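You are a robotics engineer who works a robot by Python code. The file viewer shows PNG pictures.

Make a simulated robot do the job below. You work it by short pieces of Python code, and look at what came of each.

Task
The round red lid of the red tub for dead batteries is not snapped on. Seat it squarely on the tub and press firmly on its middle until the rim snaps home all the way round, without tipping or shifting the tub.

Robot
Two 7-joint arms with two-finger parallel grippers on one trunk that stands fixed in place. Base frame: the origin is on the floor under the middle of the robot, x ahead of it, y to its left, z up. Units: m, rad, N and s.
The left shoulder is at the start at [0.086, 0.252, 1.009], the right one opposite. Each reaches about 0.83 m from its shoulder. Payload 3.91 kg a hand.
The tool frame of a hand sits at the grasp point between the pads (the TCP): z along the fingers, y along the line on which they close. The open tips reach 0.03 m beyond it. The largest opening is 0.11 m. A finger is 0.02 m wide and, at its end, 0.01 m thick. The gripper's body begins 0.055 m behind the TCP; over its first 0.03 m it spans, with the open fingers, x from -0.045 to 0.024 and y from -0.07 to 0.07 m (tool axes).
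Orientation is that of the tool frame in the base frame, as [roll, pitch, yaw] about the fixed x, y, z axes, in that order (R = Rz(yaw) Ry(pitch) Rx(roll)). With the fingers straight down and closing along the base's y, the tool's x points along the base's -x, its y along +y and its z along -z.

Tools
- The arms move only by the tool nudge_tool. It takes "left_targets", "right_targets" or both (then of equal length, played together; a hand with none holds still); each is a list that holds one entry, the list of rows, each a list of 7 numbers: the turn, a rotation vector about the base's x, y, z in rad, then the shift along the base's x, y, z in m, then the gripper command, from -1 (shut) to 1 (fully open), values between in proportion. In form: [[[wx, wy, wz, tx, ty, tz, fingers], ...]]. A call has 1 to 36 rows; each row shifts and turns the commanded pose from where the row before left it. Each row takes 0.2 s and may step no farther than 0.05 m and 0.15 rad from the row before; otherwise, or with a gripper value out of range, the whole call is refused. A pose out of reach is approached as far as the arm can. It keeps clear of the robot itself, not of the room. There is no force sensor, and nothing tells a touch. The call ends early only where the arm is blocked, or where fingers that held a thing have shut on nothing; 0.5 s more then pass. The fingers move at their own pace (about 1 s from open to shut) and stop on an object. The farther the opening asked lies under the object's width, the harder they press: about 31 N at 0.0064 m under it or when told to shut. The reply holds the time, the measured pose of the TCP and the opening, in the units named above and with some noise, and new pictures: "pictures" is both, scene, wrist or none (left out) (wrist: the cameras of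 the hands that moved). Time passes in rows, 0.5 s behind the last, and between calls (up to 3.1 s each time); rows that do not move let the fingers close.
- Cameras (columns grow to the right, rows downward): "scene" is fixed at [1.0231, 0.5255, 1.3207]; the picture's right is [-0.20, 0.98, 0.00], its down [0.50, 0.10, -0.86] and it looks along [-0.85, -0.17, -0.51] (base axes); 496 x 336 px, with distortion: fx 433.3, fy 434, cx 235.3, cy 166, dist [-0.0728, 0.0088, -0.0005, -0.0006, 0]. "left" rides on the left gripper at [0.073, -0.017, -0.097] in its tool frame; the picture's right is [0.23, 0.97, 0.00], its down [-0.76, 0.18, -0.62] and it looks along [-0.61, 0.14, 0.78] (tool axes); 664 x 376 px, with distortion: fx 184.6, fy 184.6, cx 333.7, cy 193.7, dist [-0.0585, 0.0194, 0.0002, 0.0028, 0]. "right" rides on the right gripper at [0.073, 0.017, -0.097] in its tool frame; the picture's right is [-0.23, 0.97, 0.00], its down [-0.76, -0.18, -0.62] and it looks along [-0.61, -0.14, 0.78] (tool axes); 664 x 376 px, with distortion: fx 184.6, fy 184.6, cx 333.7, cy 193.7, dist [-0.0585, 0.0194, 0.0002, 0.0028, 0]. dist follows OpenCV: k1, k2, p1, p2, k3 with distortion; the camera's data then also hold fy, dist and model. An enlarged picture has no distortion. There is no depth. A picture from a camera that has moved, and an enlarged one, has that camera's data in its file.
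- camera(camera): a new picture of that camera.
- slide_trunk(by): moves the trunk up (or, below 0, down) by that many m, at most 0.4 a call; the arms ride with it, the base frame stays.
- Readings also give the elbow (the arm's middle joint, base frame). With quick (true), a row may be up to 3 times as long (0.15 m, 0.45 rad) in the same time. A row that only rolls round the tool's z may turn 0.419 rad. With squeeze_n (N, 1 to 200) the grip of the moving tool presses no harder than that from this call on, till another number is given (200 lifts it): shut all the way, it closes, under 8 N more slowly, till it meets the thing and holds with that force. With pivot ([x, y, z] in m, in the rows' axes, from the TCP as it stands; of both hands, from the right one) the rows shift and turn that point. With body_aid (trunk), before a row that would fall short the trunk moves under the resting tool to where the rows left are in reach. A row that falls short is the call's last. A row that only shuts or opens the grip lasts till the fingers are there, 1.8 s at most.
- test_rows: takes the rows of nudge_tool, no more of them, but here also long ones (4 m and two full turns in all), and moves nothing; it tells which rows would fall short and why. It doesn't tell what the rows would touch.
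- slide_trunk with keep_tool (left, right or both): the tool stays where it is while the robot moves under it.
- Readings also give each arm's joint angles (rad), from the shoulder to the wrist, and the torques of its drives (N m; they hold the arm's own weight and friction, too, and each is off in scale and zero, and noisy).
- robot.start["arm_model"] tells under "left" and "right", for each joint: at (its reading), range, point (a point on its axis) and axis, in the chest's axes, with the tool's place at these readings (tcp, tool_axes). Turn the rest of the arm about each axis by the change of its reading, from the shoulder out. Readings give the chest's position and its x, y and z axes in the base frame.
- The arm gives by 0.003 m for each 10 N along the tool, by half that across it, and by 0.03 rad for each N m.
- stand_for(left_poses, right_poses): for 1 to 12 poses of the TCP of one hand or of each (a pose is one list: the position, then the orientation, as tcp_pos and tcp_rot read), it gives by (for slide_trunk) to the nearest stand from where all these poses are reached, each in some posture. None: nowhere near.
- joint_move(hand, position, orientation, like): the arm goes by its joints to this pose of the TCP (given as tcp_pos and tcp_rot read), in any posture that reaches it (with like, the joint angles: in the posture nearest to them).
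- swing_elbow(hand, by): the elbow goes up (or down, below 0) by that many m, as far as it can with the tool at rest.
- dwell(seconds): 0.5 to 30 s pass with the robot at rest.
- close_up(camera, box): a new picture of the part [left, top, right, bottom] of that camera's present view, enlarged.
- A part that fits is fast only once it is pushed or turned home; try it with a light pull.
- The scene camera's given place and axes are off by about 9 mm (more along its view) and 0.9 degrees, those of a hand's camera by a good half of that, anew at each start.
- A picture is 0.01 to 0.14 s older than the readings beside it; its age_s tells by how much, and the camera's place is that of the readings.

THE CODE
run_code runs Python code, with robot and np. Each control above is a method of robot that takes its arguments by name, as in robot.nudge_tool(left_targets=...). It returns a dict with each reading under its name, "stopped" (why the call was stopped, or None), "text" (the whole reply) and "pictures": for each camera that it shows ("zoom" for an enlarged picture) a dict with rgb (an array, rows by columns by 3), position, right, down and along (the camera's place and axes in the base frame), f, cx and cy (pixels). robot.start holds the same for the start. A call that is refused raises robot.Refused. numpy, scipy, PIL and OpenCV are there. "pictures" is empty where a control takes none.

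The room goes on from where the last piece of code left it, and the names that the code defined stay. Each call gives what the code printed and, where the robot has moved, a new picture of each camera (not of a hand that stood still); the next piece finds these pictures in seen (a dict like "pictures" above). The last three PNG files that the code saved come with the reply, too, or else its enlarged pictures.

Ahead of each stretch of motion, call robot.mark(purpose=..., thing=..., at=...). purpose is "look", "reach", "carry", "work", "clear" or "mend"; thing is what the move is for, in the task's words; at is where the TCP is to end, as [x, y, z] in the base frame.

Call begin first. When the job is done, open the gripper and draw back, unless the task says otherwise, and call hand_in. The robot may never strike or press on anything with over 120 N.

Request:
begin()

```text
The code runs in /workdir/runs/start0.
clock: 0.0
left_tcp_pos: [0.3714, 0.4632, 1.0628]
left_tcp_rot: [3.141, -0.001, -3.14]
left_finger_gap: 0.1101
left_joint angles: [0.785, 2.023, 0.246, 1.864, 2.136, -1.812, 0.382]
left_joint torques: [6.89, 12.98, 7.43, -3.96, 0.0, -0.04, 0.09]
left_elbow: [0.0896, 0.5474, 1.1642]
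right_tcp_pos: [0.4237, 0.0855, 1.0487]
right_tcp_rot: [3.14, 0.002, 3.14]
right_finger_gap: 0.1102
right_joint angles: [2.548, -0.059, -1.279, 1.396, -1.246, 1.883, -1.581]
right_joint torques: [22.08, 4.07, 10.29, -1.43, 0.18, -0.16, -0.16]
right_elbow: [0.3923, -0.2024, 1.1357]
trunk travel left (down, up): [-0.269, 0.245]
chest position: [0.0693, 0.0001, 1.0211]
chest axes: [[0.8168, 0.0, -0.5769], [0.0, 1.0, 0.0], [0.5769, 0.0, 0.8168]]
at 0 s; pictures: scene, right, left
```

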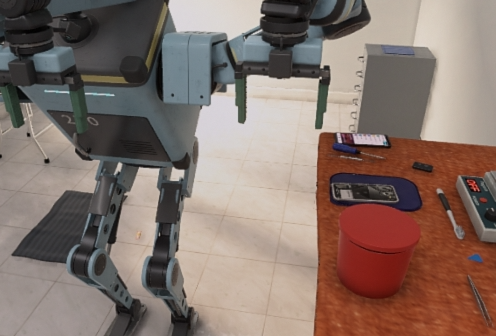

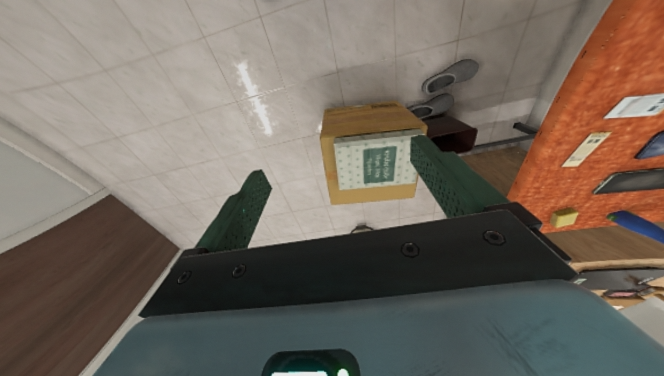

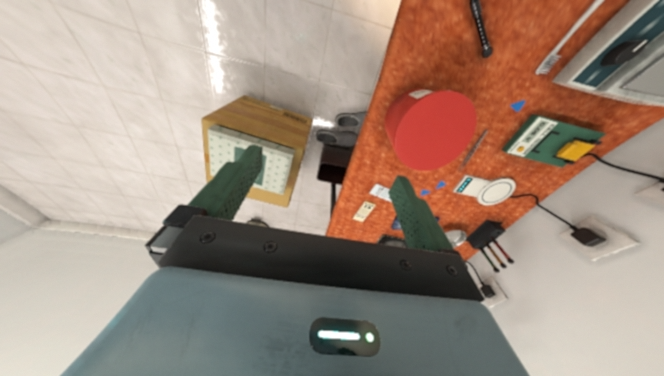

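```python
from PIL import Image
print(robot.start.keys())
for k,v in robot.start['pictures'].items():
    print(k,{a:(b if a!='rgb' else b.shape) for a,b in v.items()})
print(robot.start['arm_model'])
z1=robot.close_up(camera='scene',box=[320,190,440,310]); print(z1['text'])
z2=robot.close_up(camera='left',box=[370,75,495,185]); print(z2['text'])
```

```text
dict_keys(['stopped', 'text', 'clock', 'left_tcp_pos', 'left_tcp_rot', 'left_finger_gap', 'left_joint angles', 'left_joint torques', 'left_elbow', 'right_tcp_pos', 'right_tcp_rot', 'right_finger_gap', 'right_joint angles', 'right_joint torques', 'right_elbow', 'trunk travel left (down, up)', 'chest position', 'chest axes', 'pictures', 'arm_model'])
scene {'position': array([1.0231, 0.5255, 1.3207]), 'right': array([-0.1974,  0.9803,  0.    ]), 'down': array([ 0.4952,  0.0997, -0.8631]), 'along': array([-0.8461, -0.1703, -0.5051]), 'f': 433.3, 'cx': 235.3, 'cy': 166.0, 'fy': 434.0, 'dist': array([-0.0728,  0.0088, -0.0005, -0.0006,  0.    ]), 'model': 'radial', 'age_s': 0.021, 'rgb': (336, 496, 3)}
right {'position': array([0.3508, 0.1034, 1.1449]), 'right': array([0.2288, 0.9735, 0.    ]), 'down': array([ 0.761 , -0.1788,  0.6237]), 'along': array([ 0.6072, -0.1426, -0.7817]), 'f': 184.6, 'cx': 333.7, 'cy': 193.7, 'fy': 184.6, 'dist': array([-0.0585,  0.0194,  0.0002,  0.0028,  0.    ]), 'model': 'radial', 'age_s': 0.023, 'rgb': (376, 664, 3)}
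left {'position': array([0.2984, 0.4451, 1.1615]), 'right': array([-2.292e-01,  9.733e-01,  4.000e-04]), 'down': array([0.7606, 0.1789, 0.6241]), 'along': array([ 0.6074,  0.1433, -0.7814]), 'f': 184.6, 'cx': 333.7, 'cy': 193.7, 'fy': 184.6, 'dist': array([-0.0585,  0.0194,  0.0002,  0.0028,  0.    ]), 'model': 'radial', 'age_s': 0.016, 'rgb': (376, 664, 3)}
{'left': {'at': [0.78487, 2.02214, 0.24522, 1.86331, 2.13698, -1.812, 0.38205], 'range': [[-1.15192, 2.96706], [-0.40143, 2.56563], [-2.56563, 2.56563], [0.03491, 2.51327], [-2.86234, 2.86234], [-2.00713, 2.00713], [-3.00197, 3.00197]], 'point': [[0.02, 0.182, 0.0], [0.02, 0.252, 0.0], [-0.0108, 0.3418, 0.0308], [-0.0666, 0.5483, 0.1279], [-0.0121, 0.5378, 0.2144], [0.1129, 0.4624, 0.3638], [0.1446, 0.4624, 0.3189]], 'axis': [[0.0, -1.0, 0.0], [0.7075, 0.0, 0.7067], [0.3083, -0.8998, -0.3086], [0.7887, 0.4232, -0.446], [-0.5982, 0.3609, -0.7155], [-0.3033, -0.9284, -0.2147], [-0.5774, -0.0001, 0.8164]], 'slides': [False, False, False, False, False, False, False], 'tcp': [0.2226, 0.4624, 0.2087], 'tool_axes': [[-0.8164, -0.0014, -0.5774], [-0.0012, 1.0, -0.0007], [0.5774, 0.0001, -0.8164]]}, 'right': {'at': [2.54818, -0.05917, -1.27863, 1.39574, -1.24547, 1.88251, -1.5804], 'range': [[-1.15192, 2.96706], [-0.40143, 2.56563], [-2.56563, 2.56563], [0.03491, 2.51327], [-2.86234, 2.86234], [-2.00713, 2.00713], [-3.00197, 3.00197]], 'point': [[0.02, -0.182, 0.0], [0.02, -0.252, 0.0], [0.0757, -0.2461, 0.0826], [0.1977, -0.2036, 0.2788], [0.199, -0.1134, 0.3279], [0.1636, 0.0854, 0.3815], [0.1954, 0.0855, 0.3366]], 'axis': [[0.0, -1.0, 0.0], [0.829, 0.0, -0.5593], [0.5583, 0.0591, 0.8275], [-0.7843, -0.2876, 0.5497], [-0.1691, 0.9516, 0.2566], [-0.8163, 0.0107, -0.5776], [0.5776, 0.0005, -0.8163]], 'slides': [False, False,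 False, False, False, False, False], 'tcp': [0.2734, 0.0855, 0.2264], 'tool_axes': [[-0.8163, 0.0011, -0.5776], [0.0006, 1.0, 0.0011], [0.5776, 0.0005, -0.8163]]}}
2.68 times; it has an f, cx and cy of its own
3.28 times; it has an f, cx and cy of its own
at 0 s; pictures: 002_zoom.png, 003_zoom.png
```

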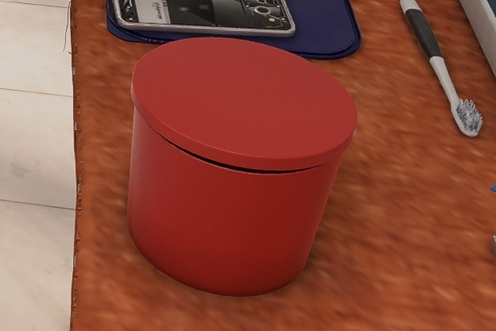

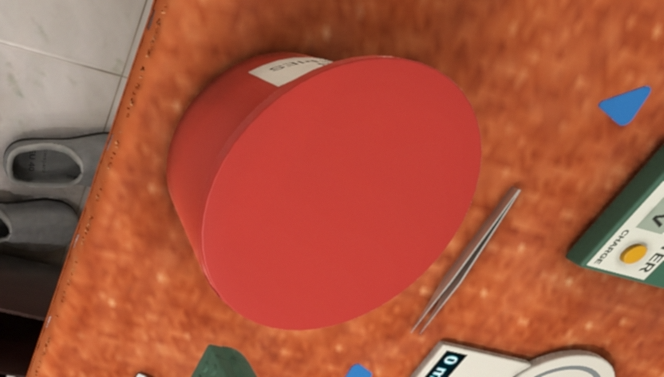

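```python
z1=robot.close_up(camera='scene',box=[328,196,428,304]); print(z1['text'])
z3=robot.close_up(camera='scene',box=[336,200,424,260]); print(z3['text'])
z2=robot.close_up(camera='left',box=[375,82,487,176]); print(z2['text'])
for z in (z1,z2,z3):
    v=z['pictures']['zoom'];print({a:(b if a!='rgb' else b.shape) for a,b in v.items()})
def up(z,n,s=2):
    im=Image.fromarray(z['pictures']['zoom']['rgb']); im.resize((im.width*s,im.height*s),Image.BICUBIC).save(n)
up(z1,'a.png',3);up(z3,'b.png',3);up(z2,'c.png',2)
```

```text
2.98 times; it has an f, cx and cy of its own
5.38 times; it has an f, cx and cy of its own
3.83 times; it has an f, cx and cy of its own
{'position': array([1.0231, 0.5255, 1.3207]), 'right': array([-0.1974,  0.9803,  0.    ]), 'down': array([ 0.4952,  0.0997, -0.8631]), 'along': array([-0.8461, -0.1703, -0.5051]), 'f': 1290.9, 'cx': -184.6, 'cy': -89.7, 'age_s': 0.021, 'rgb': (331, 496, 3)}
{'position': array([0.2984, 0.4451, 1.1615]), 'right': array([-2.292e-01,  9.733e-01,  4.000e-04]), 'down': array([0.7606, 0.1789, 0.6241]), 'along': array([ 0.6074,  0.1433, -0.7814]), 'f': 707.6, 'cx': -51.3, 'cy': 444.6, 'age_s': 0.016, 'rgb': (377, 664, 3)}
{'position': array([1.0231, 0.5255, 1.3207]), 'right': array([-0.1974,  0.9803,  0.    ]), 'down': array([ 0.4952,  0.0997, -0.8631]), 'along': array([-0.8461, -0.1703, -0.5051]), 'f': 2330.5, 'cx': -541.4, 'cy': -183.6, 'age_s': 0.021, 'rgb': (331, 496, 3)}
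at 0 s; pictures: a.png, b.png, c.png
```

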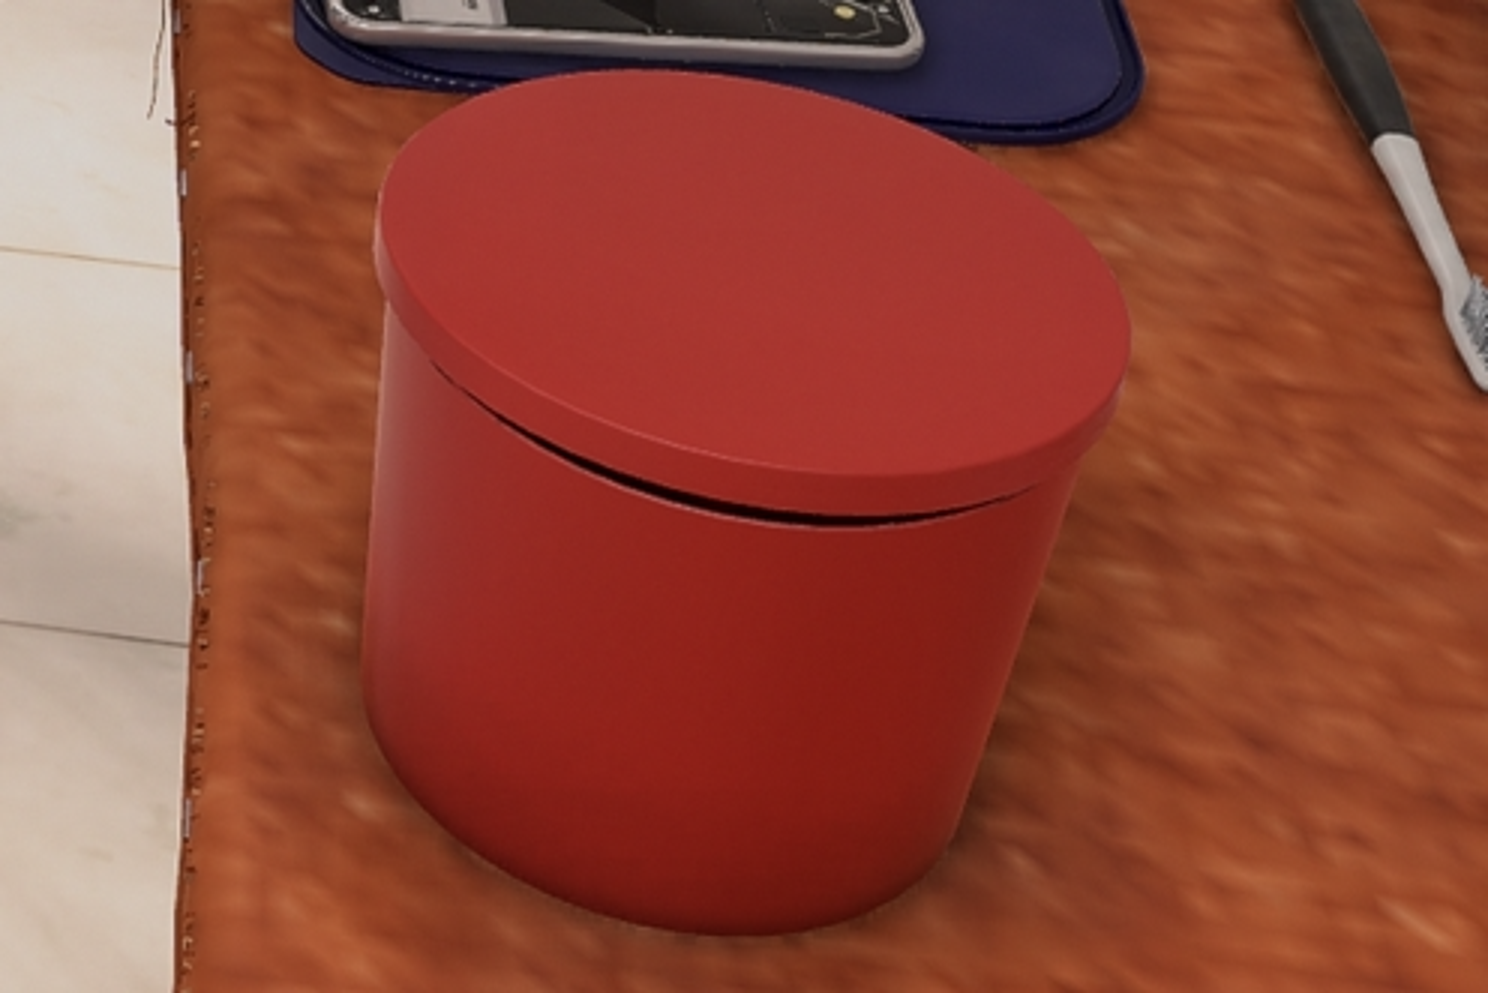

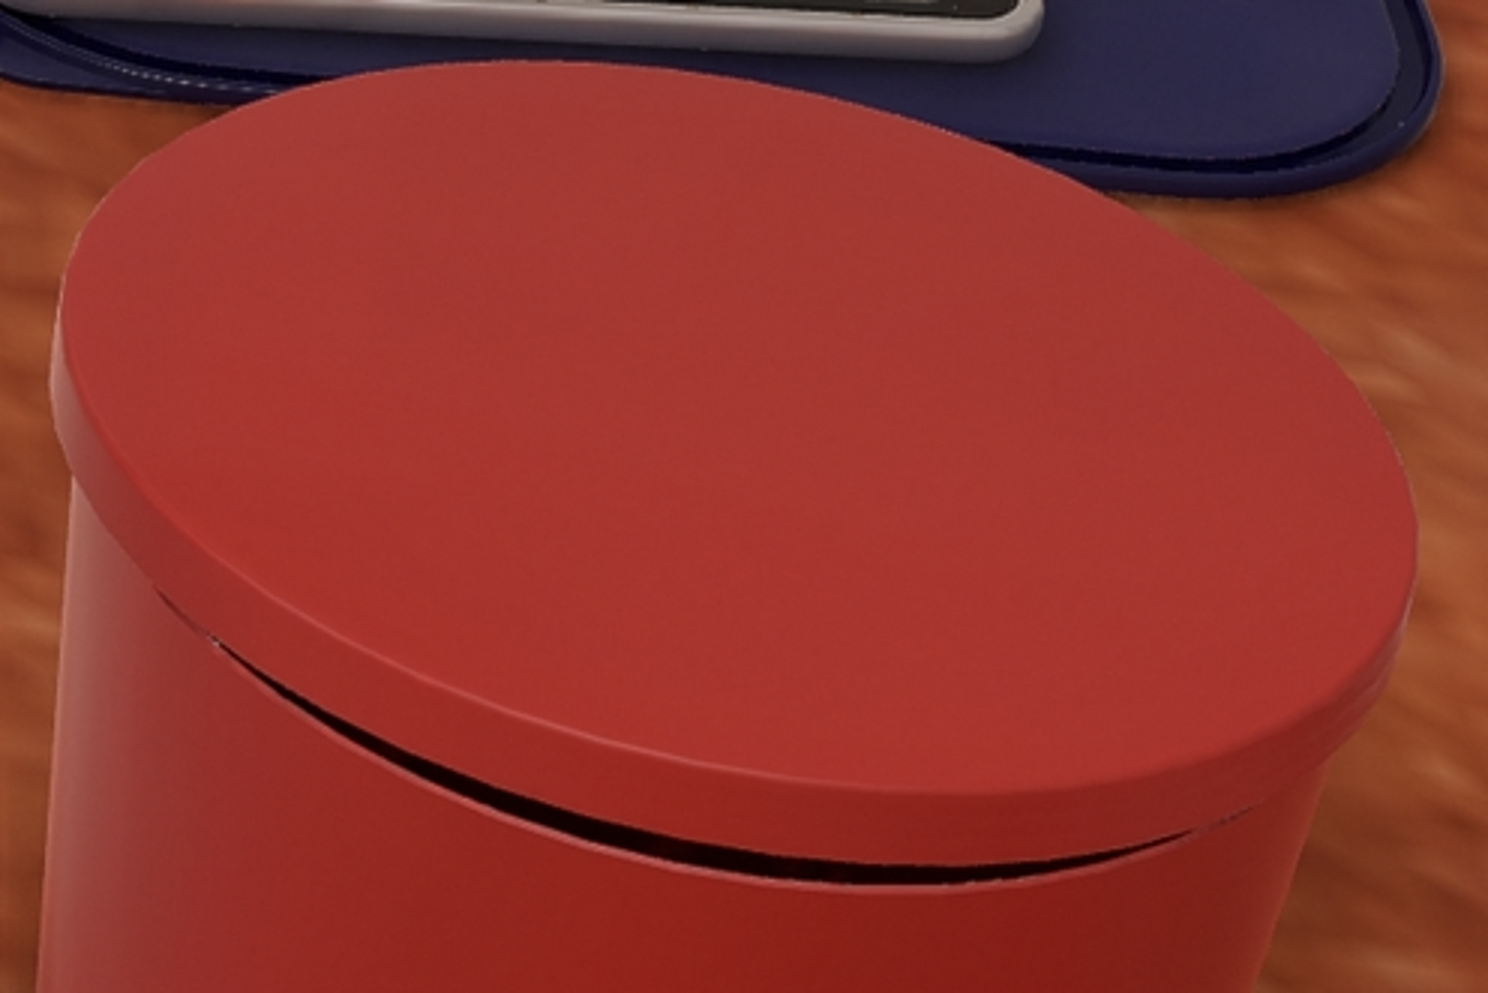

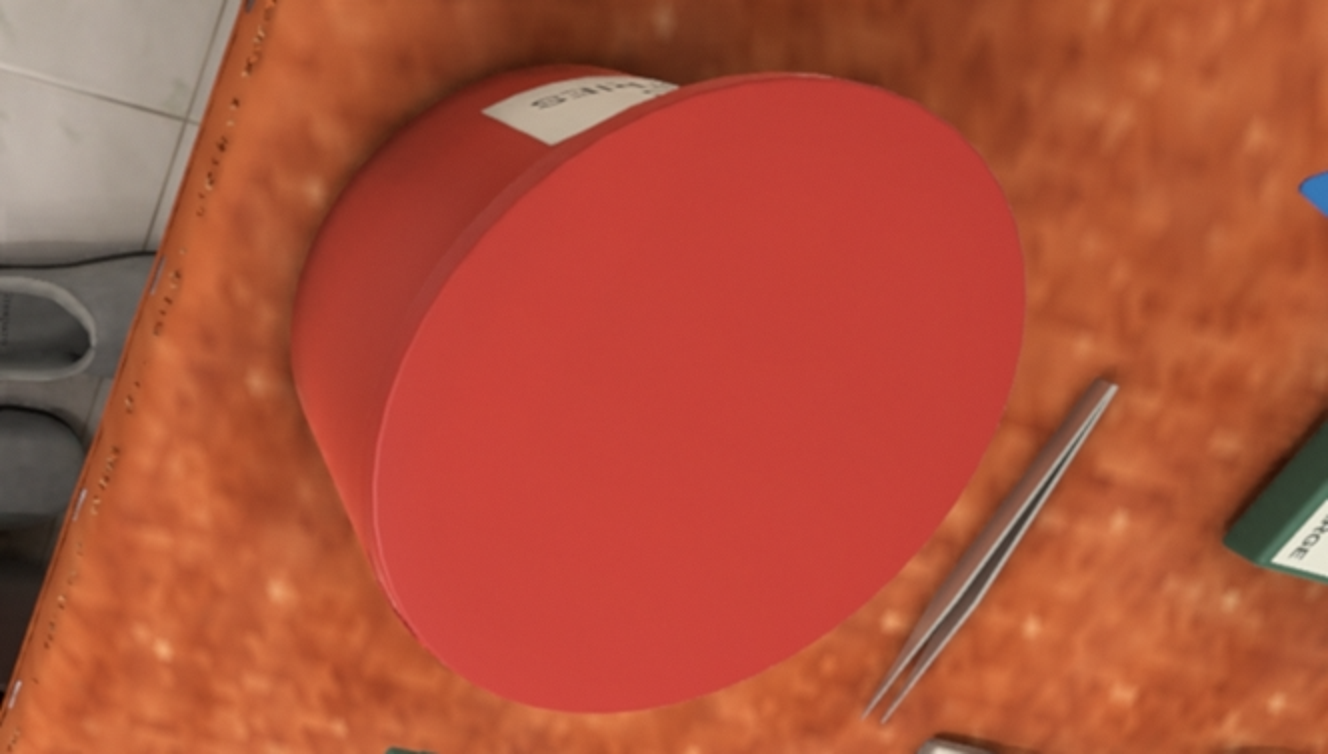

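```python
from scipy.optimize import least_squares
from scipy.spatial.transform import Rotation as Rot
import cv2
A=z1['pictures']['zoom'];B=z3['pictures']['zoom'];C=z2['pictures']['zoom']
def proj(c,P):
    d=np.atleast_2d(P)-c['position']
    z=d@c['along']
    return np.c_[c['f']*(d@c['right'])/z+c['cx'], c.get('fy',c['f'])*(d@c['down'])/z+c['cy']]
def ray(c,uv):
    uv=np.atleast_2d(uv)
    d=c['along'][None]+((uv[:,0]-c['cx'])/c['f'])[:,None]*c['right']+((uv[:,1]-c['cy'])/c['f'])[:,None]*c['down']
    return d/np.linalg.norm(d,axis=1)[:,None]
def px(l,s): return (np.array(l,float)+.5)/s-.5
lidB=px([(63,310),(85,228),(150,157),(250,102),(400,68),(540,60),(700,73),(850,103),(1000,150),(1150,220),(1290,315),(1380,415),(1417,530),(1395,620),(1330,690),(1240,745),(1100,782),(950,793),(800,783),(650,757),(500,712),(350,645),(220,560),(120,455),(75,370)],3)
lidC=px([(377,490),(385,410),(420,325),(480,238),(560,167),(650,115),(740,85),(820,78),(900,97),(970,148),(1012,220),(1026,300),(1012,395),(965,490),(890,582),(790,657),(700,696),(600,713),(520,703),(450,668),(400,605),(382,550)],2)
skirtB=px([(160,585),(300,696),(450,773),(600,821),(750,853),(900,866),(1050,859),(1190,830),(1325,762),(72,475)],3)
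rimB=px([(300,728),(450,804),(600,853),(750,884),(900,893),(1050,879),(1150,853),(220,657)],3)
baseA=px([(366,715),(390,780),(450,845),(540,895),(640,926),(750,936),(850,920),(920,880),(945,850)],3)
baseC=px([(293,340),(305,270),(345,190),(410,125),(480,82),(560,65),(610,70)],2)
silA=px([(386,320),(376,480),(364,660),(1078,470),(1020,640),(960,820)],3)
silC=px([(305,405),(335,478),(365,545)],2)
def circ_res(c,uv,cen,n,r):
    d=ray(c,uv); t=((cen-c['position'])@n)/(d@n)
    P=c['position']+d*t[:,None]
    q=P-cen; rr=np.linalg.norm(q,axis=1)
    # nearest on curve in image
    e1=np.cross(n,[0,1,0]);e1/=np.linalg.norm(e1);e2=np.cross(n,e1)
    a=np.linspace(0,2*np.pi,1441)
    cur=proj(c,cen+r*(np.cos(a)[:,None]*e1+np.sin(a)[:,None]*e2))
    out=[]
    for u,s in zip(uv,np.sign(rr-r)):
        i=np.argmin(np.linalg.norm(cur[:-1]-u,axis=1)); tt=cur[i+1]-cur[i];tt/=np.linalg.norm(tt)
        w=u-cur[i]; out.append(s*abs(w[0]*tt[1]-w[1]*tt[0]))
    return np.array(out)/c['f']*np.linalg.norm(cen-c['position'])*1000
def nrm(a,b): n=np.array([a,b,1.]);return n/np.linalg.norm(n)
def f(p): return np.r_[circ_res(B,lidB,p[:3],nrm(p[3],p[4]),p[5]),circ_res(C,lidC,p[:3],nrm(p[3],p[4]),p[5])]
s=least_squares(f,[.38,.65,.85,0,0,.07],x_scale=[.01,.01,.01,.1,.1,.01]);print(s.x,np.round(s.fun,1))
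lid=s.x
for c,u in((B,lidB),(C,lidC)):
    s=least_squares(lambda p:circ_res(c,u,p[:3],nrm(p[3],p[4]),lid[5]),lid[:5],x_scale=[.01,.01,.01,.1,.1]);print(s.x,np.round(s.fun,1))
def f(p): return np.r_[circ_res(A,baseA,p[:3],nrm(0,0),p[3]),circ_res(C,baseC,p[:3],nrm(0,0),p[3])]
s=least_squares(f,[lid[0],lid[1],.75,.06]);print('base',s.x,np.round(s.fun,1))
```

```text
[ 0.37477556  0.65323885  0.84229461 -0.09331019  0.01243195  0.07182548] [-5.6 -4.5 -2.6 -0.7  0.5  1.4  2.1  2.7  3.2  3.7  4.5  5.1  4.7  3.4
  1.6  1.1  0.3 -0.2 -0.6 -0.9 -1.4 -2.2 -3.2 -4.7 -5.6  2.8  4.   3.8
  3.6  2.3  1.3  0.8  0.4 -0.9 -2.6 -3.3 -2.9 -2.5 -3.2 -3.2 -3.1 -2.7
 -1.6 -0.2  1.6  2.5  2.6]
[ 3.66080328e-01  6.59399875e-01  8.37438338e-01 -7.42873414e-02
  2.52891859e-04] [ 0.2  0.1 -0.   0.2  0.   0.  -0.1 -0.2 -0.2 -0.2  0.1  0.4  0.1 -0.1
 -0.5  0.1  0.1  0.1  0.   0.2  0.1  0.1 -0.  -0.3 -0.2]
[ 0.37540732  0.65130485  0.84014269 -0.07424908  0.00279603] [-0.7  0.3  0.3  0.5 -0.1 -0.4 -0.1  0.4  0.2 -0.4 -0.4  0.2  0.7 -0.
 -0.2 -0.3 -0.3 -0.1  0.3  0.6  0.1 -0.5]
base [0.38131671 0.65369172 0.73230683 0.06630976] [-6.3 -2.4 -0.3 -0.   0.2  0.5  1.   0.7  0.1  0.9  2.1  3.   2.1  1.8
 -0.7 -3. ]
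at 0 s; pictures: none, as the robot has not moved
```

```python
def adj(c,e):
    c=dict(c);R=Rot.from_rotvec(e[3:6]).as_matrix()
    c['position']=c['position']+e[:3]
    for k in('right','down','along'): c[k]=R@c[k]
    return c
def sil_res(c,uv,xy,r):
    d=ray(c,uv)[:,:2];d/=np.linalg.norm(d,axis=1)[:,None];w=xy-c['position'][:2]
    return (np.abs(d[:,0]*w[1]-d[:,1]*w[0])-r)*1000
def f(p,show=False):
    L=p[:3];n=nrm(p[3],p[4]);rl=p[5];hs=p[6];xy=p[7:9];zb,zt,rt=p[9:12];es=p[12:18];el=p[18:24];rb=p[24]
    a,b,c=adj(A,es),adj(B,es),adj(C,el)
    parts=[circ_res(b,lidB,L,n,rl),circ_res(c,lidC,L,n,rl),circ_res(b,skirtB,L-hs*n,n,rl+0.0004),circ_res(b,rimB,np.r_[xy,zt],nrm(0,0),rt),
      circ_res(a,baseA,np.r_[xy,zb],nrm(0,0),rb),circ_res(c,baseC,np.r_[xy,zb],nrm(0,0),rb),sil_res(a,silA,xy,rt),sil_res(c,silC,xy,rt)]
    if show:
        for q in parts: print(np.round(q,1))
    return np.r_[np.concatenate(parts)/0.4,es[:3]/.006,es[3:]/.01,el[:3]/.0035,el[3:]/.006]
p0=np.r_[lid,.01,.38,.654,.732,.83,.068,np.zeros(12),.067]
s=least_squares(f,p0,x_scale=0.01);p=s.x;f(p,True)
np.set_printoptions(precision=4,suppress=True,linewidth=150)
print('lid',p[:7],'tub',p[7:12],p[24],'\nes',p[12:18],'el',p[18:24])
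print(np.sqrt(np.diag(np.linalg.inv(s.jac.T@s.jac))))
P0=p.copy()
```

```text
[ 0.  -0.  -0.1  0.2  0.   0.  -0.1 -0.1 -0.1 -0.1  0.1  0.4  0.1 -0.2
 -0.5  0.   0.1  0.2  0.1  0.2  0.2  0.1 -0.  -0.3 -0.3]
[-0.8  0.2  0.1  0.4 -0.1 -0.3  0.1  0.6  0.3 -0.4 -0.4 -0.   0.5 -0.1
 -0.2 -0.2 -0.2  0.2  0.5  0.7  0.  -0.6]
[-0.5 -0.   0.3  0.1  0.1  0.  -0.2 -0.2 -0.   0.1]
[ 0.7 -0.2 -0.7 -0.5 -0.4  0.2  0.8  0.3]
[-0.3  1.2  1.3  0.  -0.7 -0.8 -0.3 -0.1 -0.2]
[ 0.3  0.   0.2 -0.4  0.4  0.  -0.4]
[ 2.1 -0.2 -2.8  2.7  0.4 -2. ]
[-2.1  0.1  1.3]
lid [ 0.3836  0.6391  0.8494 -0.0889  0.0156  0.0691  0.0087] tub [0.3907 0.6377 0.7355 0.8416 0.0622] 0.06030488863741963 
es [-0.0135 -0.0028  0.0025 -0.015  -0.0126  0.0083] el [ 0.0046  0.0009 -0.0008 -0.017  -0.0195 -0.0021]
[0.0036 0.0039 0.0048 0.0047 0.0031 0.0007 0.0002 0.0037 0.0039 0.0058 0.0048 0.0006 0.0058 0.0047 0.004  0.0022 0.0045 0.0074 0.0035 0.0033 0.0032
 0.0029 0.004  0.006  0.0007]
at 0 s; pictures: none, as the robot has not moved
```

```python
def cone_res(c,uv,xy,zb,zt,rb,rt):
    out=[]
    for d in ray(c,uv):
        t=np.linspace(0.1,1.2,4401);P=c['position']+t[:,None]*d
        m=(P[:,2]>zb-.02)&(P[:,2]<zt+.02);P=P[m]
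        out.append(np.min(np.linalg.norm(P[:,:2]-xy,axis=1)-(rb+(rt-rb)*(P[:,2]-zb)/(zt-zb))))
    return np.array(out)*1000
def f(p,show=False):
    L=p[:3];n=nrm(p[3],p[4]);rl=p[5];hs=p[6];xy=p[7:9];zb,zt,rt=p[9:12];es=p[12:18];el=p[18:24];rb=p[24]
    a,b,c=adj(A,es),adj(B,es),adj(C,el)
    parts=[circ_res(b,lidB,L,n,rl),circ_res(c,lidC,L,n,rl),circ_res(b,skirtB,L-hs*n,n,rl+0.0004),circ_res(b,rimB,np.r_[xy,zt],nrm(0,0),rt),
      circ_res(a,baseA,np.r_[xy,zb],nrm(0,0),rb),circ_res(c,baseC,np.r_[xy,zb],nrm(0,0),rb),cone_res(a,silA,xy,zb,zt,rb,rt),cone_res(c,silC,xy,zb,zt,rb,rt)]
    if show:
        for q in parts: print(np.round(q,1))
    return np.r_[np.concatenate(parts)/0.4,es[:3]/.006,es[3:]/.01,el[:3]/.0035,el[3:]/.006]
s=least_squares(f,p0,x_scale=0.01);p=s.x;f(p,True)
print('lid',p[:7],'tub',p[7:12],p[24],'\nes',p[12:18],'el',p[18:24])
print(np.sqrt(np.diag(np.linalg.inv(s.jac.T@s.jac))))
P0=p.copy()
```

```text
[-0.  -0.  -0.1  0.2  0.   0.  -0.1 -0.1 -0.1 -0.1  0.2  0.4  0.1 -0.2 -0.5  0.1  0.1  0.1  0.1  0.2  0.2  0.1 -0.1 -0.4 -0.3]
[-0.7  0.3  0.3  0.5 -0.1 -0.3  0.   0.5  0.2 -0.4 -0.4 -0.1  0.6 -0.1 -0.2 -0.2 -0.3  0.   0.4  0.7  0.1 -0.5]
[-0.5 -0.   0.3  0.1  0.1  0.  -0.1 -0.1  0.1  0.1]
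[ 0.6  0.2 -0.1 -0.1 -0.1 -0.2 -0.1 -0.3]
[-0.1  1.2  1.3  0.1 -0.6 -0.8 -0.3 -0.1  0. ]
[ 0.  -0.2 -0.1 -0.7  0.2  0.2  0.3]
[-0.2 -0.5 -0.6  0.2  0.1  0.2]
[-0.   0.3  0. ]
lid [ 0.3758  0.6442  0.8451 -0.0742  0.013   0.0703  0.0089] tub [0.3813 0.6431 0.7278 0.8383 0.0669] 0.06112541041695113 
es [-0.0029 -0.0021 -0.0019 -0.0126  0.0013  0.0067] el [ 0.001   0.0007  0.0006 -0.0114 -0.0023 -0.0011]
[0.0036 0.0039 0.0048 0.0047 0.003  0.0007 0.0002 0.0038 0.0039 0.0058 0.0048 0.0007 0.0059 0.0047 0.004  0.0022 0.0045 0.0073 0.0035 0.0033 0.0032
 0.0028 0.0041 0.006  0.0006]
at 0 s; pictures: none, as the robot has not moved
```

```python
zf=robot.close_up(camera='scene',box=[220,55,345,140]); up(zf,'a.png',3)
F=zf['pictures']['zoom']
tcp=np.array(robot.start['left_tcp_pos'])
for e in (np.zeros(6),P0[12:18]):
    print((proj(adj(F,e),[tcp+[dx,sy*0.055,-.03] for sy in(-1,1) for dx in (-.01,.01)])+.5)*3-.5)
zg=robot.close_up(camera='left',box=[170,120,470,270]); up(zg,'b.png',2)
def line(d,n,g,w=(0,0,0),smooth=True):
    t=np.linspace(0,1,n+1); s=t*t*(3-2*t) if smooth else t
    g=np.broadcast_to(g,(n,))
    return [[*(np.array(w)*k).tolist(),*(np.array(d)*k).tolist(),float(gg)] for k,gg in zip(np.diff(s),g)]
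goal=np.array([.280,.645,.905])
rows=line(goal-tcp,10,-1)+line([0,0,-.047],2,-1)+line([.02,0,0],1,-1)+line([0,0,.04],1,-1)+line([.08,0,0],2,-1)+line([0,0,-.045],1,-1)
print(robot.test_rows(left_targets=[rows])['text'])
```

```text
[[ 301.7047  665.3745]
 [ 276.3998  720.3408]
 [1068.0203  726.401 ]
 [1060.8323  784.358 ]]
[[ 367.2884  680.064 ]
 [ 342.4892  735.4314]
 [1140.0377  734.8583]
 [1133.6006  793.201 ]]
every row is in reach
at 0 s; pictures: scene, a.png, b.png
```

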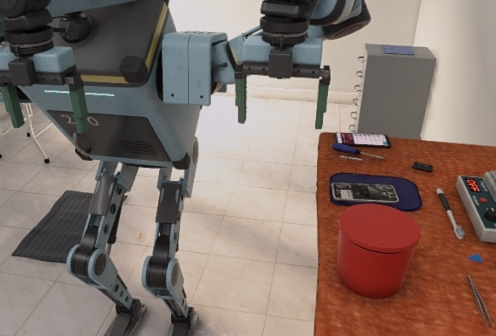

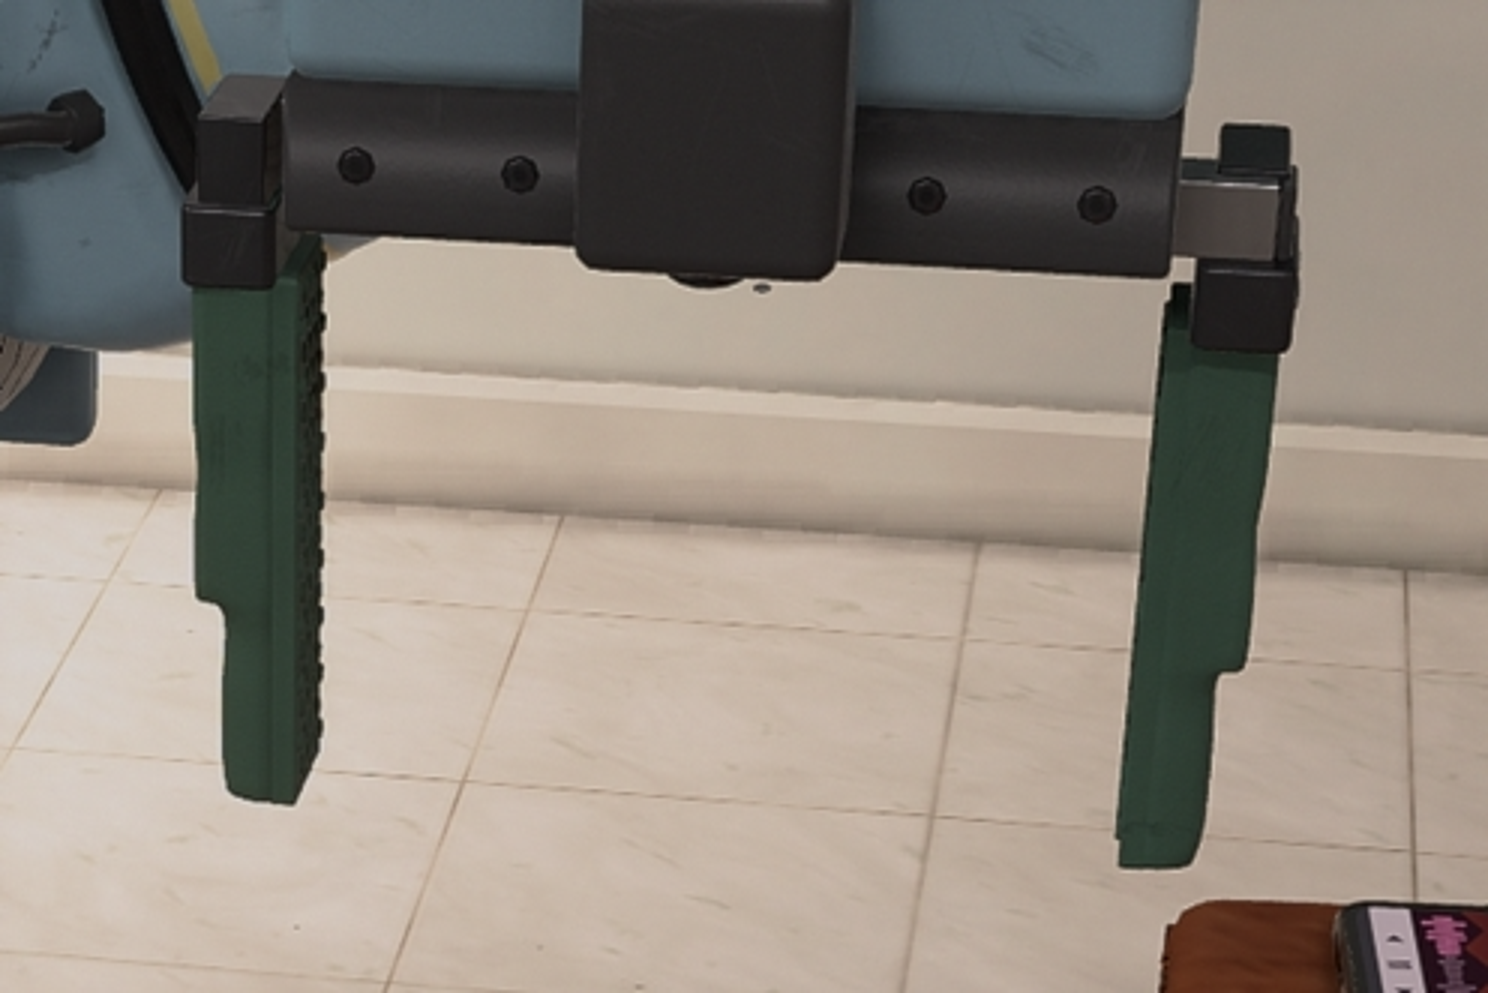

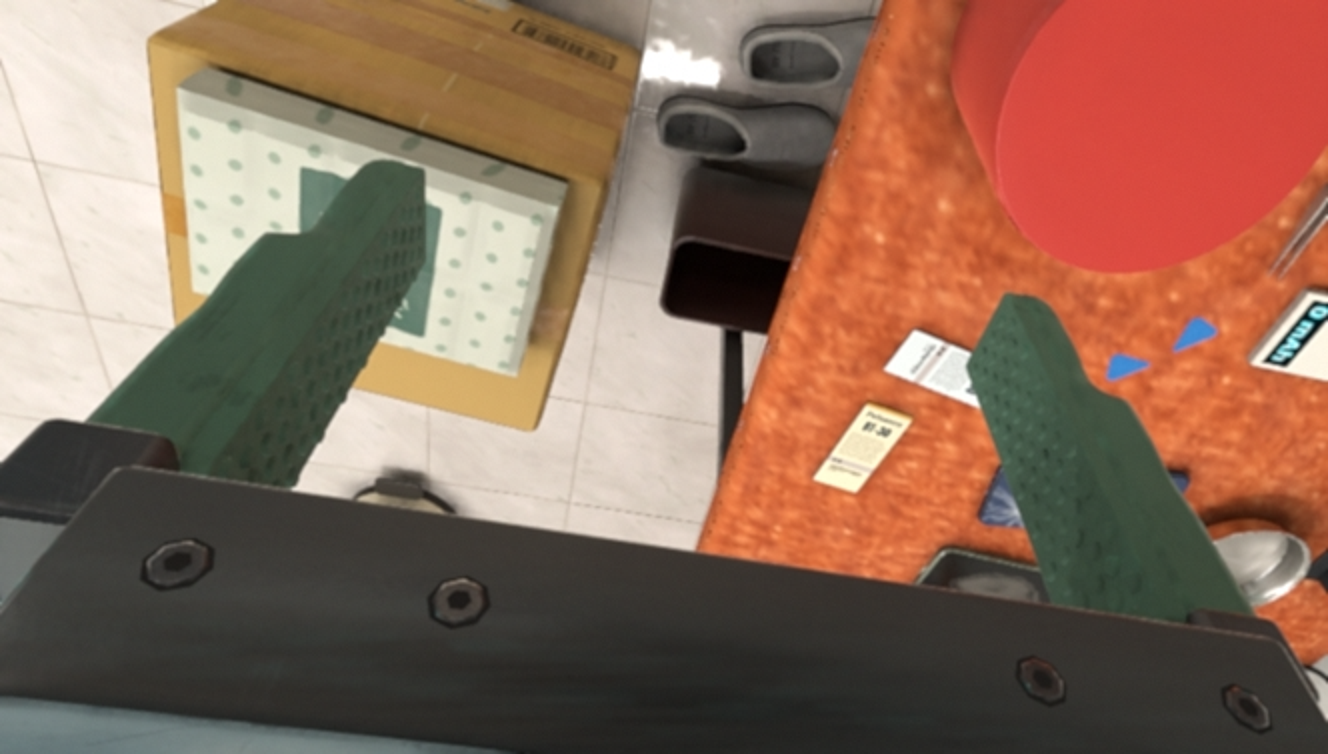

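```python
G=zg['pictures']['zoom']
for e in (np.zeros(6),P0[18:24]):
    print((proj(adj(G,e),[tcp+[dx,sy*0.055,-.03] for sy in(-1,1) for dx in (-.01,.01)])+.5)*2-.5)
goal=np.array([.275,.643,.900])
robot.mark(purpose='reach',thing='red lid',at=goal.tolist())
r=robot.nudge_tool(left_targets=[line(goal-tcp,10,-1)]);print(r['text'])
cmd=goal.copy(); r1=r
```

```text
[[ 436.1031  141.9861]
 [ 436.1096  243.1698]
 [1030.8843  269.7866]
 [ 986.1386  351.4759]]
[[ 443.3165  133.4065]
 [ 442.9104  234.9978]
 [1038.3815  264.7562]
 [ 992.9004  347.0931]]
clock: 2.5
left_tcp_pos: [0.275, 0.6441, 0.8994]
left_tcp_rot: [-3.139, -0.001, -3.14]
left_finger_gap: 0.0
left_joint angles: [1.454, 2.124, -0.986, 1.815, 1.909, -1.422, -0.222]
left_joint torques: [1.22, 11.32, 8.35, -3.48, -0.02, -0.01, 0.05]
left_elbow: [-0.0159, 0.5487, 1.1259]
right_tcp_pos: [0.4237, 0.0855, 1.0487]
right_tcp_rot: [3.14, 0.002, 3.14]
right_finger_gap: 0.1102
right_joint angles: [2.548, -0.059, -1.279, 1.396, -1.246, 1.881, -1.581]
right_joint torques: [22.03, 3.69, 10.43, -1.41, 0.18, -0.18, -0.16]
right_elbow: [0.3923, -0.2024, 1.1357]
left joints allow a turn about the tool's z of: [2.793, -3.665]
trunk travel left (down, up): [-0.269, 0.245]
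chest position: [0.0693, 0.0001, 1.0212]
chest axes: [[0.8169, 0.0, -0.5767], [0.0, 1.0, 0.0], [0.5767, 0.0, 0.8169]]
at 2 s; pictures: scene, left
```

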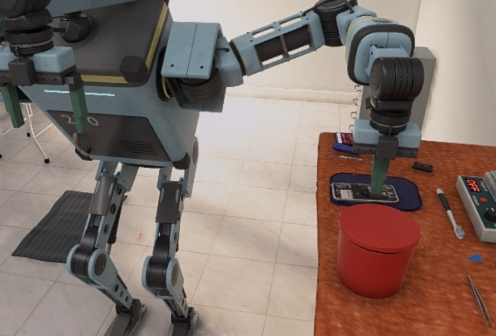

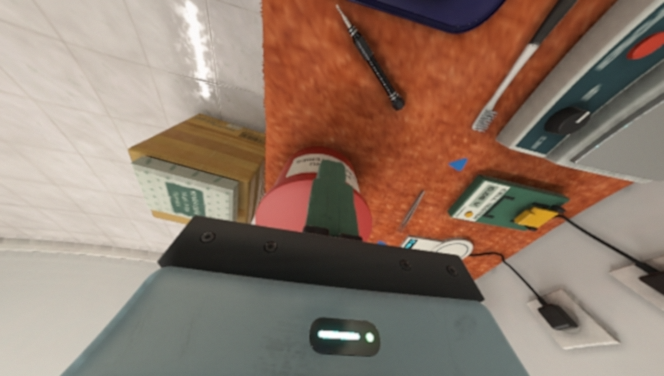

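```python
z4=robot.close_up(camera='left',box=[240,138,390,246]); D=z4['pictures']['zoom']
z5=robot.close_up(camera='scene',box=[330,165,430,262]); E=z5['pictures']['zoom']
def circ(cen,n,r,k=180):
    e1=np.cross(n,[0,1,0]);e1/=np.linalg.norm(e1);e2=np.cross(n,e1);a=np.linspace(0,2*np.pi,k)
    return cen+r*(np.cos(a)[:,None]*e1+np.sin(a)[:,None]*e2)
def model(p):
    n=nrm(p[3],p[4])
    return [circ(p[:3],n,p[5]),circ(p[:3]-p[6]*n,n,p[5]+.0004),circ(np.r_[p[7:9],p[10]],nrm(0,0),p[11]),circ(np.r_[p[7:9],p[9]],nrm(0,0),p[24])]
def overlay(c,e,curves,name,s=2):
    im=np.array(Image.fromarray(c['rgb']).resize((c['rgb'].shape[1]*s,c['rgb'].shape[0]*s),Image.BICUBIC))
    for P,col in zip(curves,[(0,255,0),(0,255,255),(255,255,0),(255,255,255),(0,0,255),(255,0,255)]):
        for u in (proj(adj(c,e),P)+.5)*s-.5: cv2.circle(im,(int(round(u[0])),int(round(u[1]))),1,col,-1)
    Image.fromarray(im).save(name)
up(z4,'a.png',2);overlay(D,P0[18:24],model(P0),'b.png');up(z5,'c.png',3)
```

```text
at 2 s; pictures: a.png, b.png, c.png
```

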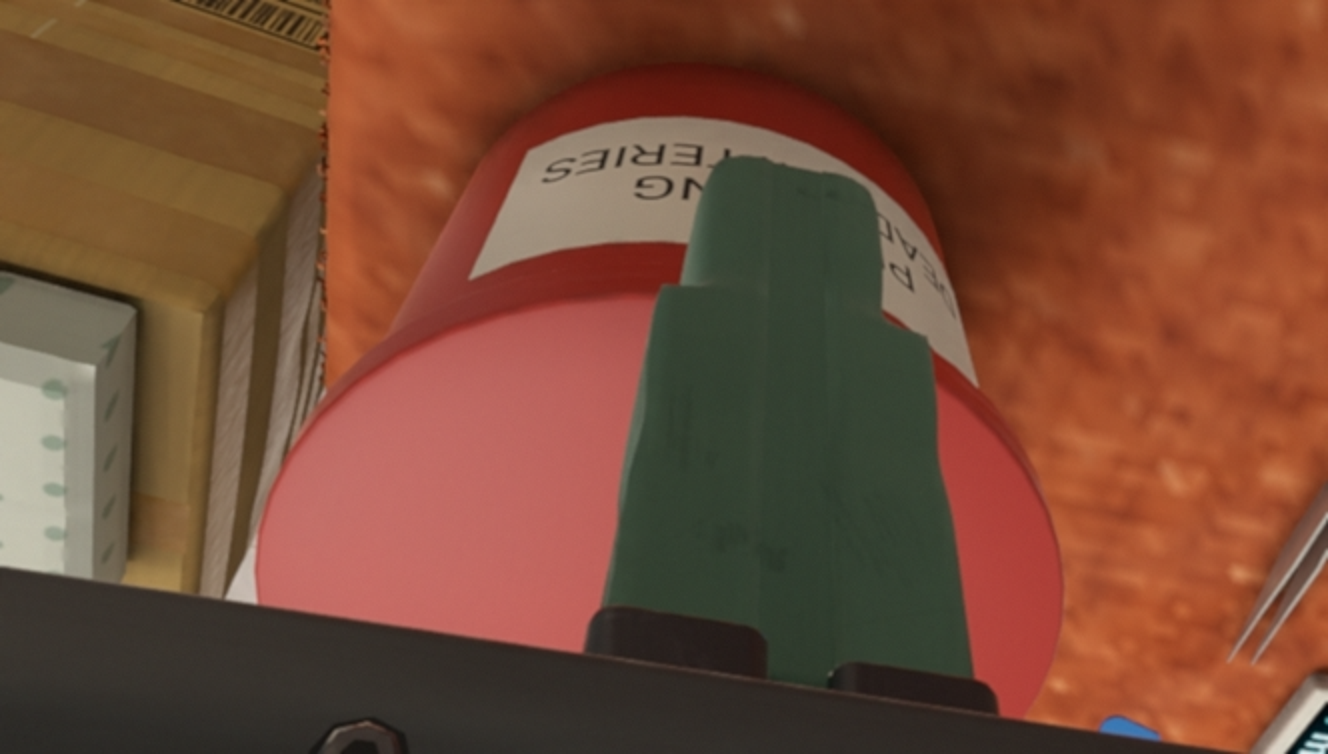

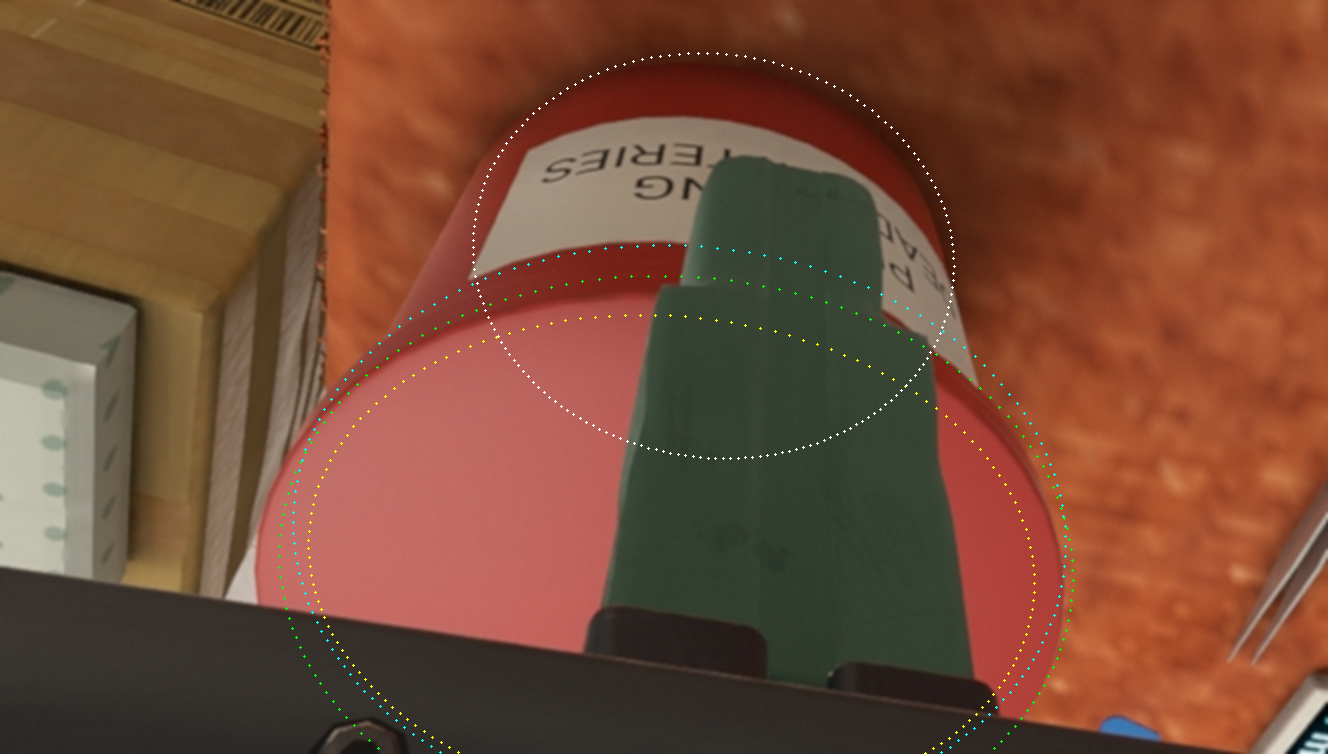

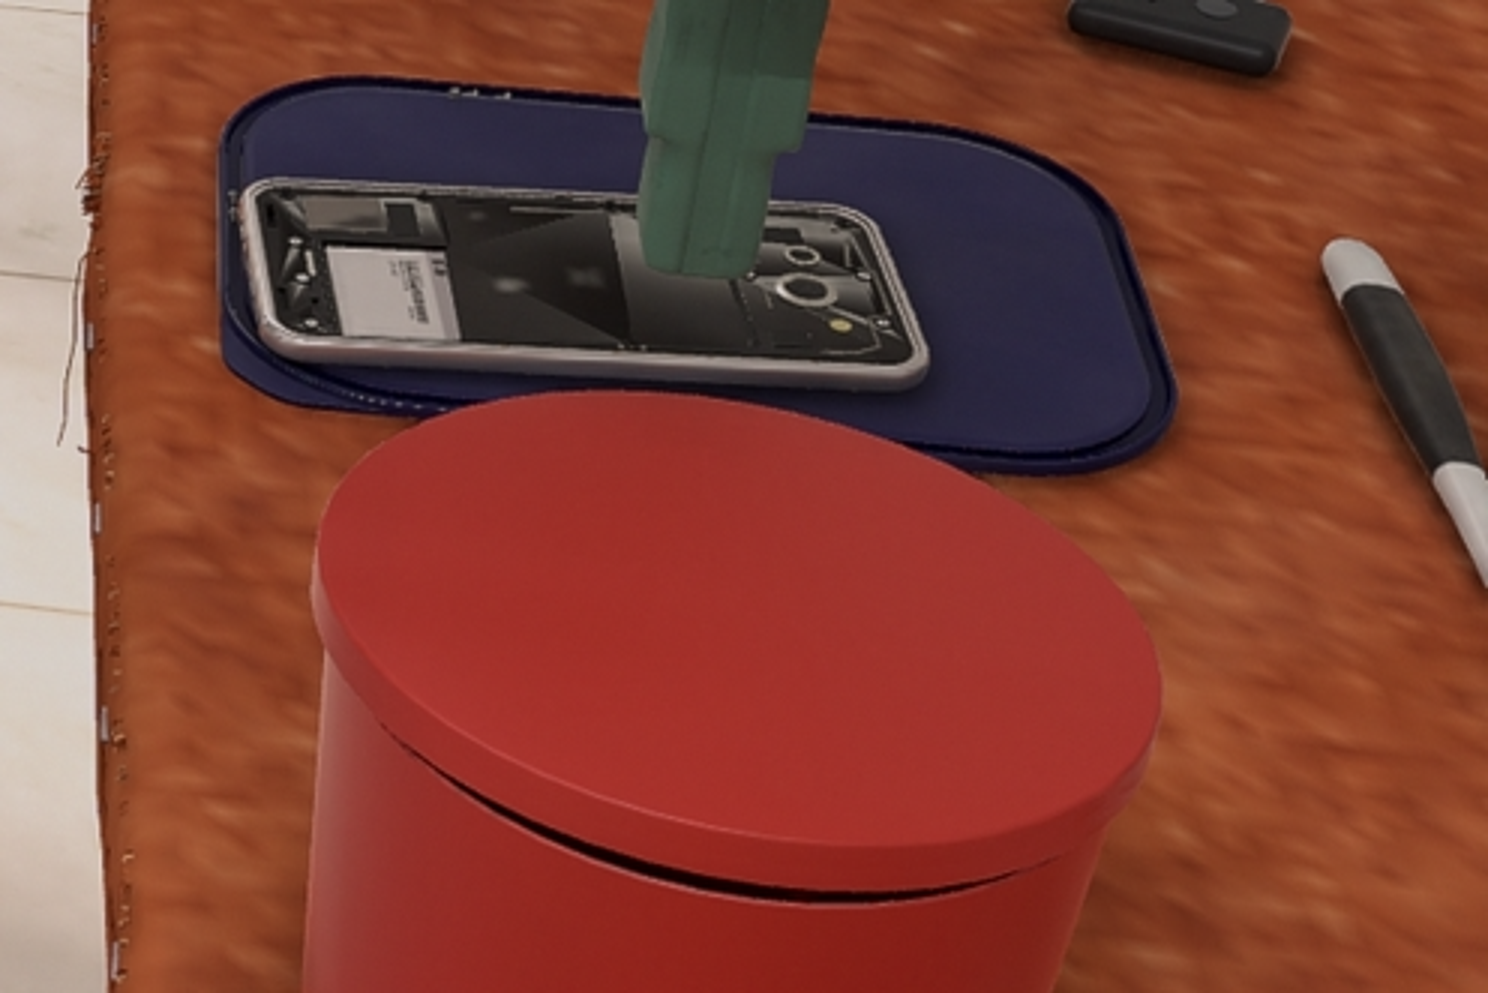

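```python
lidD=px([(256,570),(263,520),(290,458),(340,400),(400,355),(470,323),(560,300),(650,293),(945,390),(995,432),(1035,485),(1060,555),(1061,625),(1040,695)],2)
baseD=px([(490,150),(540,107),(610,74),(690,63),(770,75),(840,110),(900,165),(930,215)],2)
silD=px([(455,208),(425,266),(397,320),(950,280),(972,365)],2)
featC=px([(484,112),(551,145),(864,717),(884,722)],2);featD=px([(528,150),(469,279),(1228,662),(1252,665)],2)
tcp1=np.array(r1['left_tcp_pos'])
def pres(c,P,uv): return (proj(c,P)[0]-uv)/c['f']*np.linalg.norm(P-c['position'])*1000
def skew(c1,u1,c2,u2):
    n=np.cross(ray(c1,u1),ray(c2,u2));n/=np.linalg.norm(n,axis=1)[:,None]
    return n@(c2['position']-c1['position'])*1000
def f(p,show=False):
    L=p[:3];n=nrm(p[3],p[4]);rl=p[5];hs=p[6];xy=p[7:9];zb,zt,rt=p[9:12];es=p[12:18];el=p[18:24];rb=p[24];e1=p[25:31];e2=p[31:37]
    a,b,c,d=adj(A,es),adj(B,es),adj(C,el+e1),adj(D,el+e2)
    parts=[circ_res(b,lidB,L,n,rl),circ_res(c,lidC,L,n,rl),circ_res(d,lidD,L,n,rl),circ_res(b,skirtB,L-hs*n,n,rl+0.0004),circ_res(b,rimB,np.r_[xy,zt],nrm(0,0),rt),
      circ_res(a,baseA,np.r_[xy,zb],nrm(0,0),rb)/2,circ_res(c,baseC,np.r_[xy,zb],nrm(0,0),rb)/2,circ_res(d,baseD,np.r_[xy,zb],nrm(0,0),rb)/2,
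      cone_res(a,silA,xy,zb,zt,rb,rt),cone_res(c,silC,xy,zb,zt,rb,rt),cone_res(d,silD,xy,zb,zt,rb,rt),skew(c,featC,d,featD)]
    fing=[pres(adj(F,es),tcp+[.009,0,-.03],px((708,835),3)),pres(adj(E,es),tcp1+[.009,0,-.03],px((700,277),3)),pres(adj(D,el),tcp1+[-.009,0,-.03],px((797,165),2))]
    if show:
        for q in parts+fing: print(np.round(q,1))
    return np.r_[np.concatenate(parts)/0.4,np.concatenate(fing)/1.2,es[:3]/.006,es[3:]/.01,el[:3]/.0035,el[3:]/.006,e1[:3]/.0005,e1[3:]/.0015,e2[:3]/.0005,e2[3:]/.0015]
s=least_squares(f,np.r_[P0,np.zeros(12)],x_scale=0.01);p=s.x;f(p,True)
print('lid',p[:7],'tub',p[7:12],p[24],'\nes',p[12:18],'el',p[18:24],p[25:])
print(np.sqrt(np.diag(np.linalg.inv(s.jac.T@s.jac)))[:12])
P1=p.copy()
```

```text
[ 0.1  0.1  0.   0.3  0.1  0.1 -0.  -0.1 -0.1 -0.1  0.1  0.4  0.1 -0.1 -0.5  0.1  0.1  0.2  0.1  0.2  0.1  0.  -0.1 -0.4 -0.3]
[-0.7  0.4  0.4  0.6  0.1 -0.2  0.1  0.4  0.1 -0.6 -0.6 -0.   0.6 -0.  -0.  -0.1 -0.2 -0.   0.3  0.5 -0.  -0.6]
[-0.  -0.1 -0.1 -0.3 -0.1 -0.   0.1  0.2 -0.4  0.   0.3  0.1 -0.1  0.1]
[-0.5 -0.1  0.3  0.1  0.1  0.  -0.1 -0.1  0.1  0.1]
[ 0.7  0.3 -0.1 -0.  -0.1 -0.2 -0.2 -0.3]
[ 0.1  0.8  0.8  0.2 -0.1 -0.3 -0.1 -0.  -0. ]
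[-0.2 -0.3 -0.2 -0.4  0.1  0.2  0.3]
[ 0.2 -0.2 -0.2 -0.1 -0.1 -0.4 -0.4 -0.1]
[-0.1 -0.2 -0.3  0.  -0.   0.2]
[-0.4  0.2  0. ]
[ 0.6  0.1 -0.2  0.3  0.2]
[ 0.5 -0.  -0.   0.1]
[-0.2  0. ]
[ 0.5 -1. ]
[ 0.1 -0.6]
lid [ 0.3686  0.6445  0.8564 -0.0667  0.0109  0.0694  0.0088] tub [0.3737 0.6437 0.7407 0.8491 0.0661] 0.060100311677517886 
es [-0.015  -0.0008 -0.0018 -0.0118  0.009   0.0062] el [-0.0036  0.0019  0.0061 -0.0037  0.0023 -0.0004] [ 0.     -0.      0.0003 -0.0014 -0.     -0.0002 -0.      0.0001 -0.0001  0.0011  0.      0.0002]
[0.0011 0.0008 0.001  0.0038 0.0028 0.0002 0.0002 0.0012 0.0008 0.0013 0.0012 0.0003]
at 2 s; pictures: none, as the robot has not moved
```

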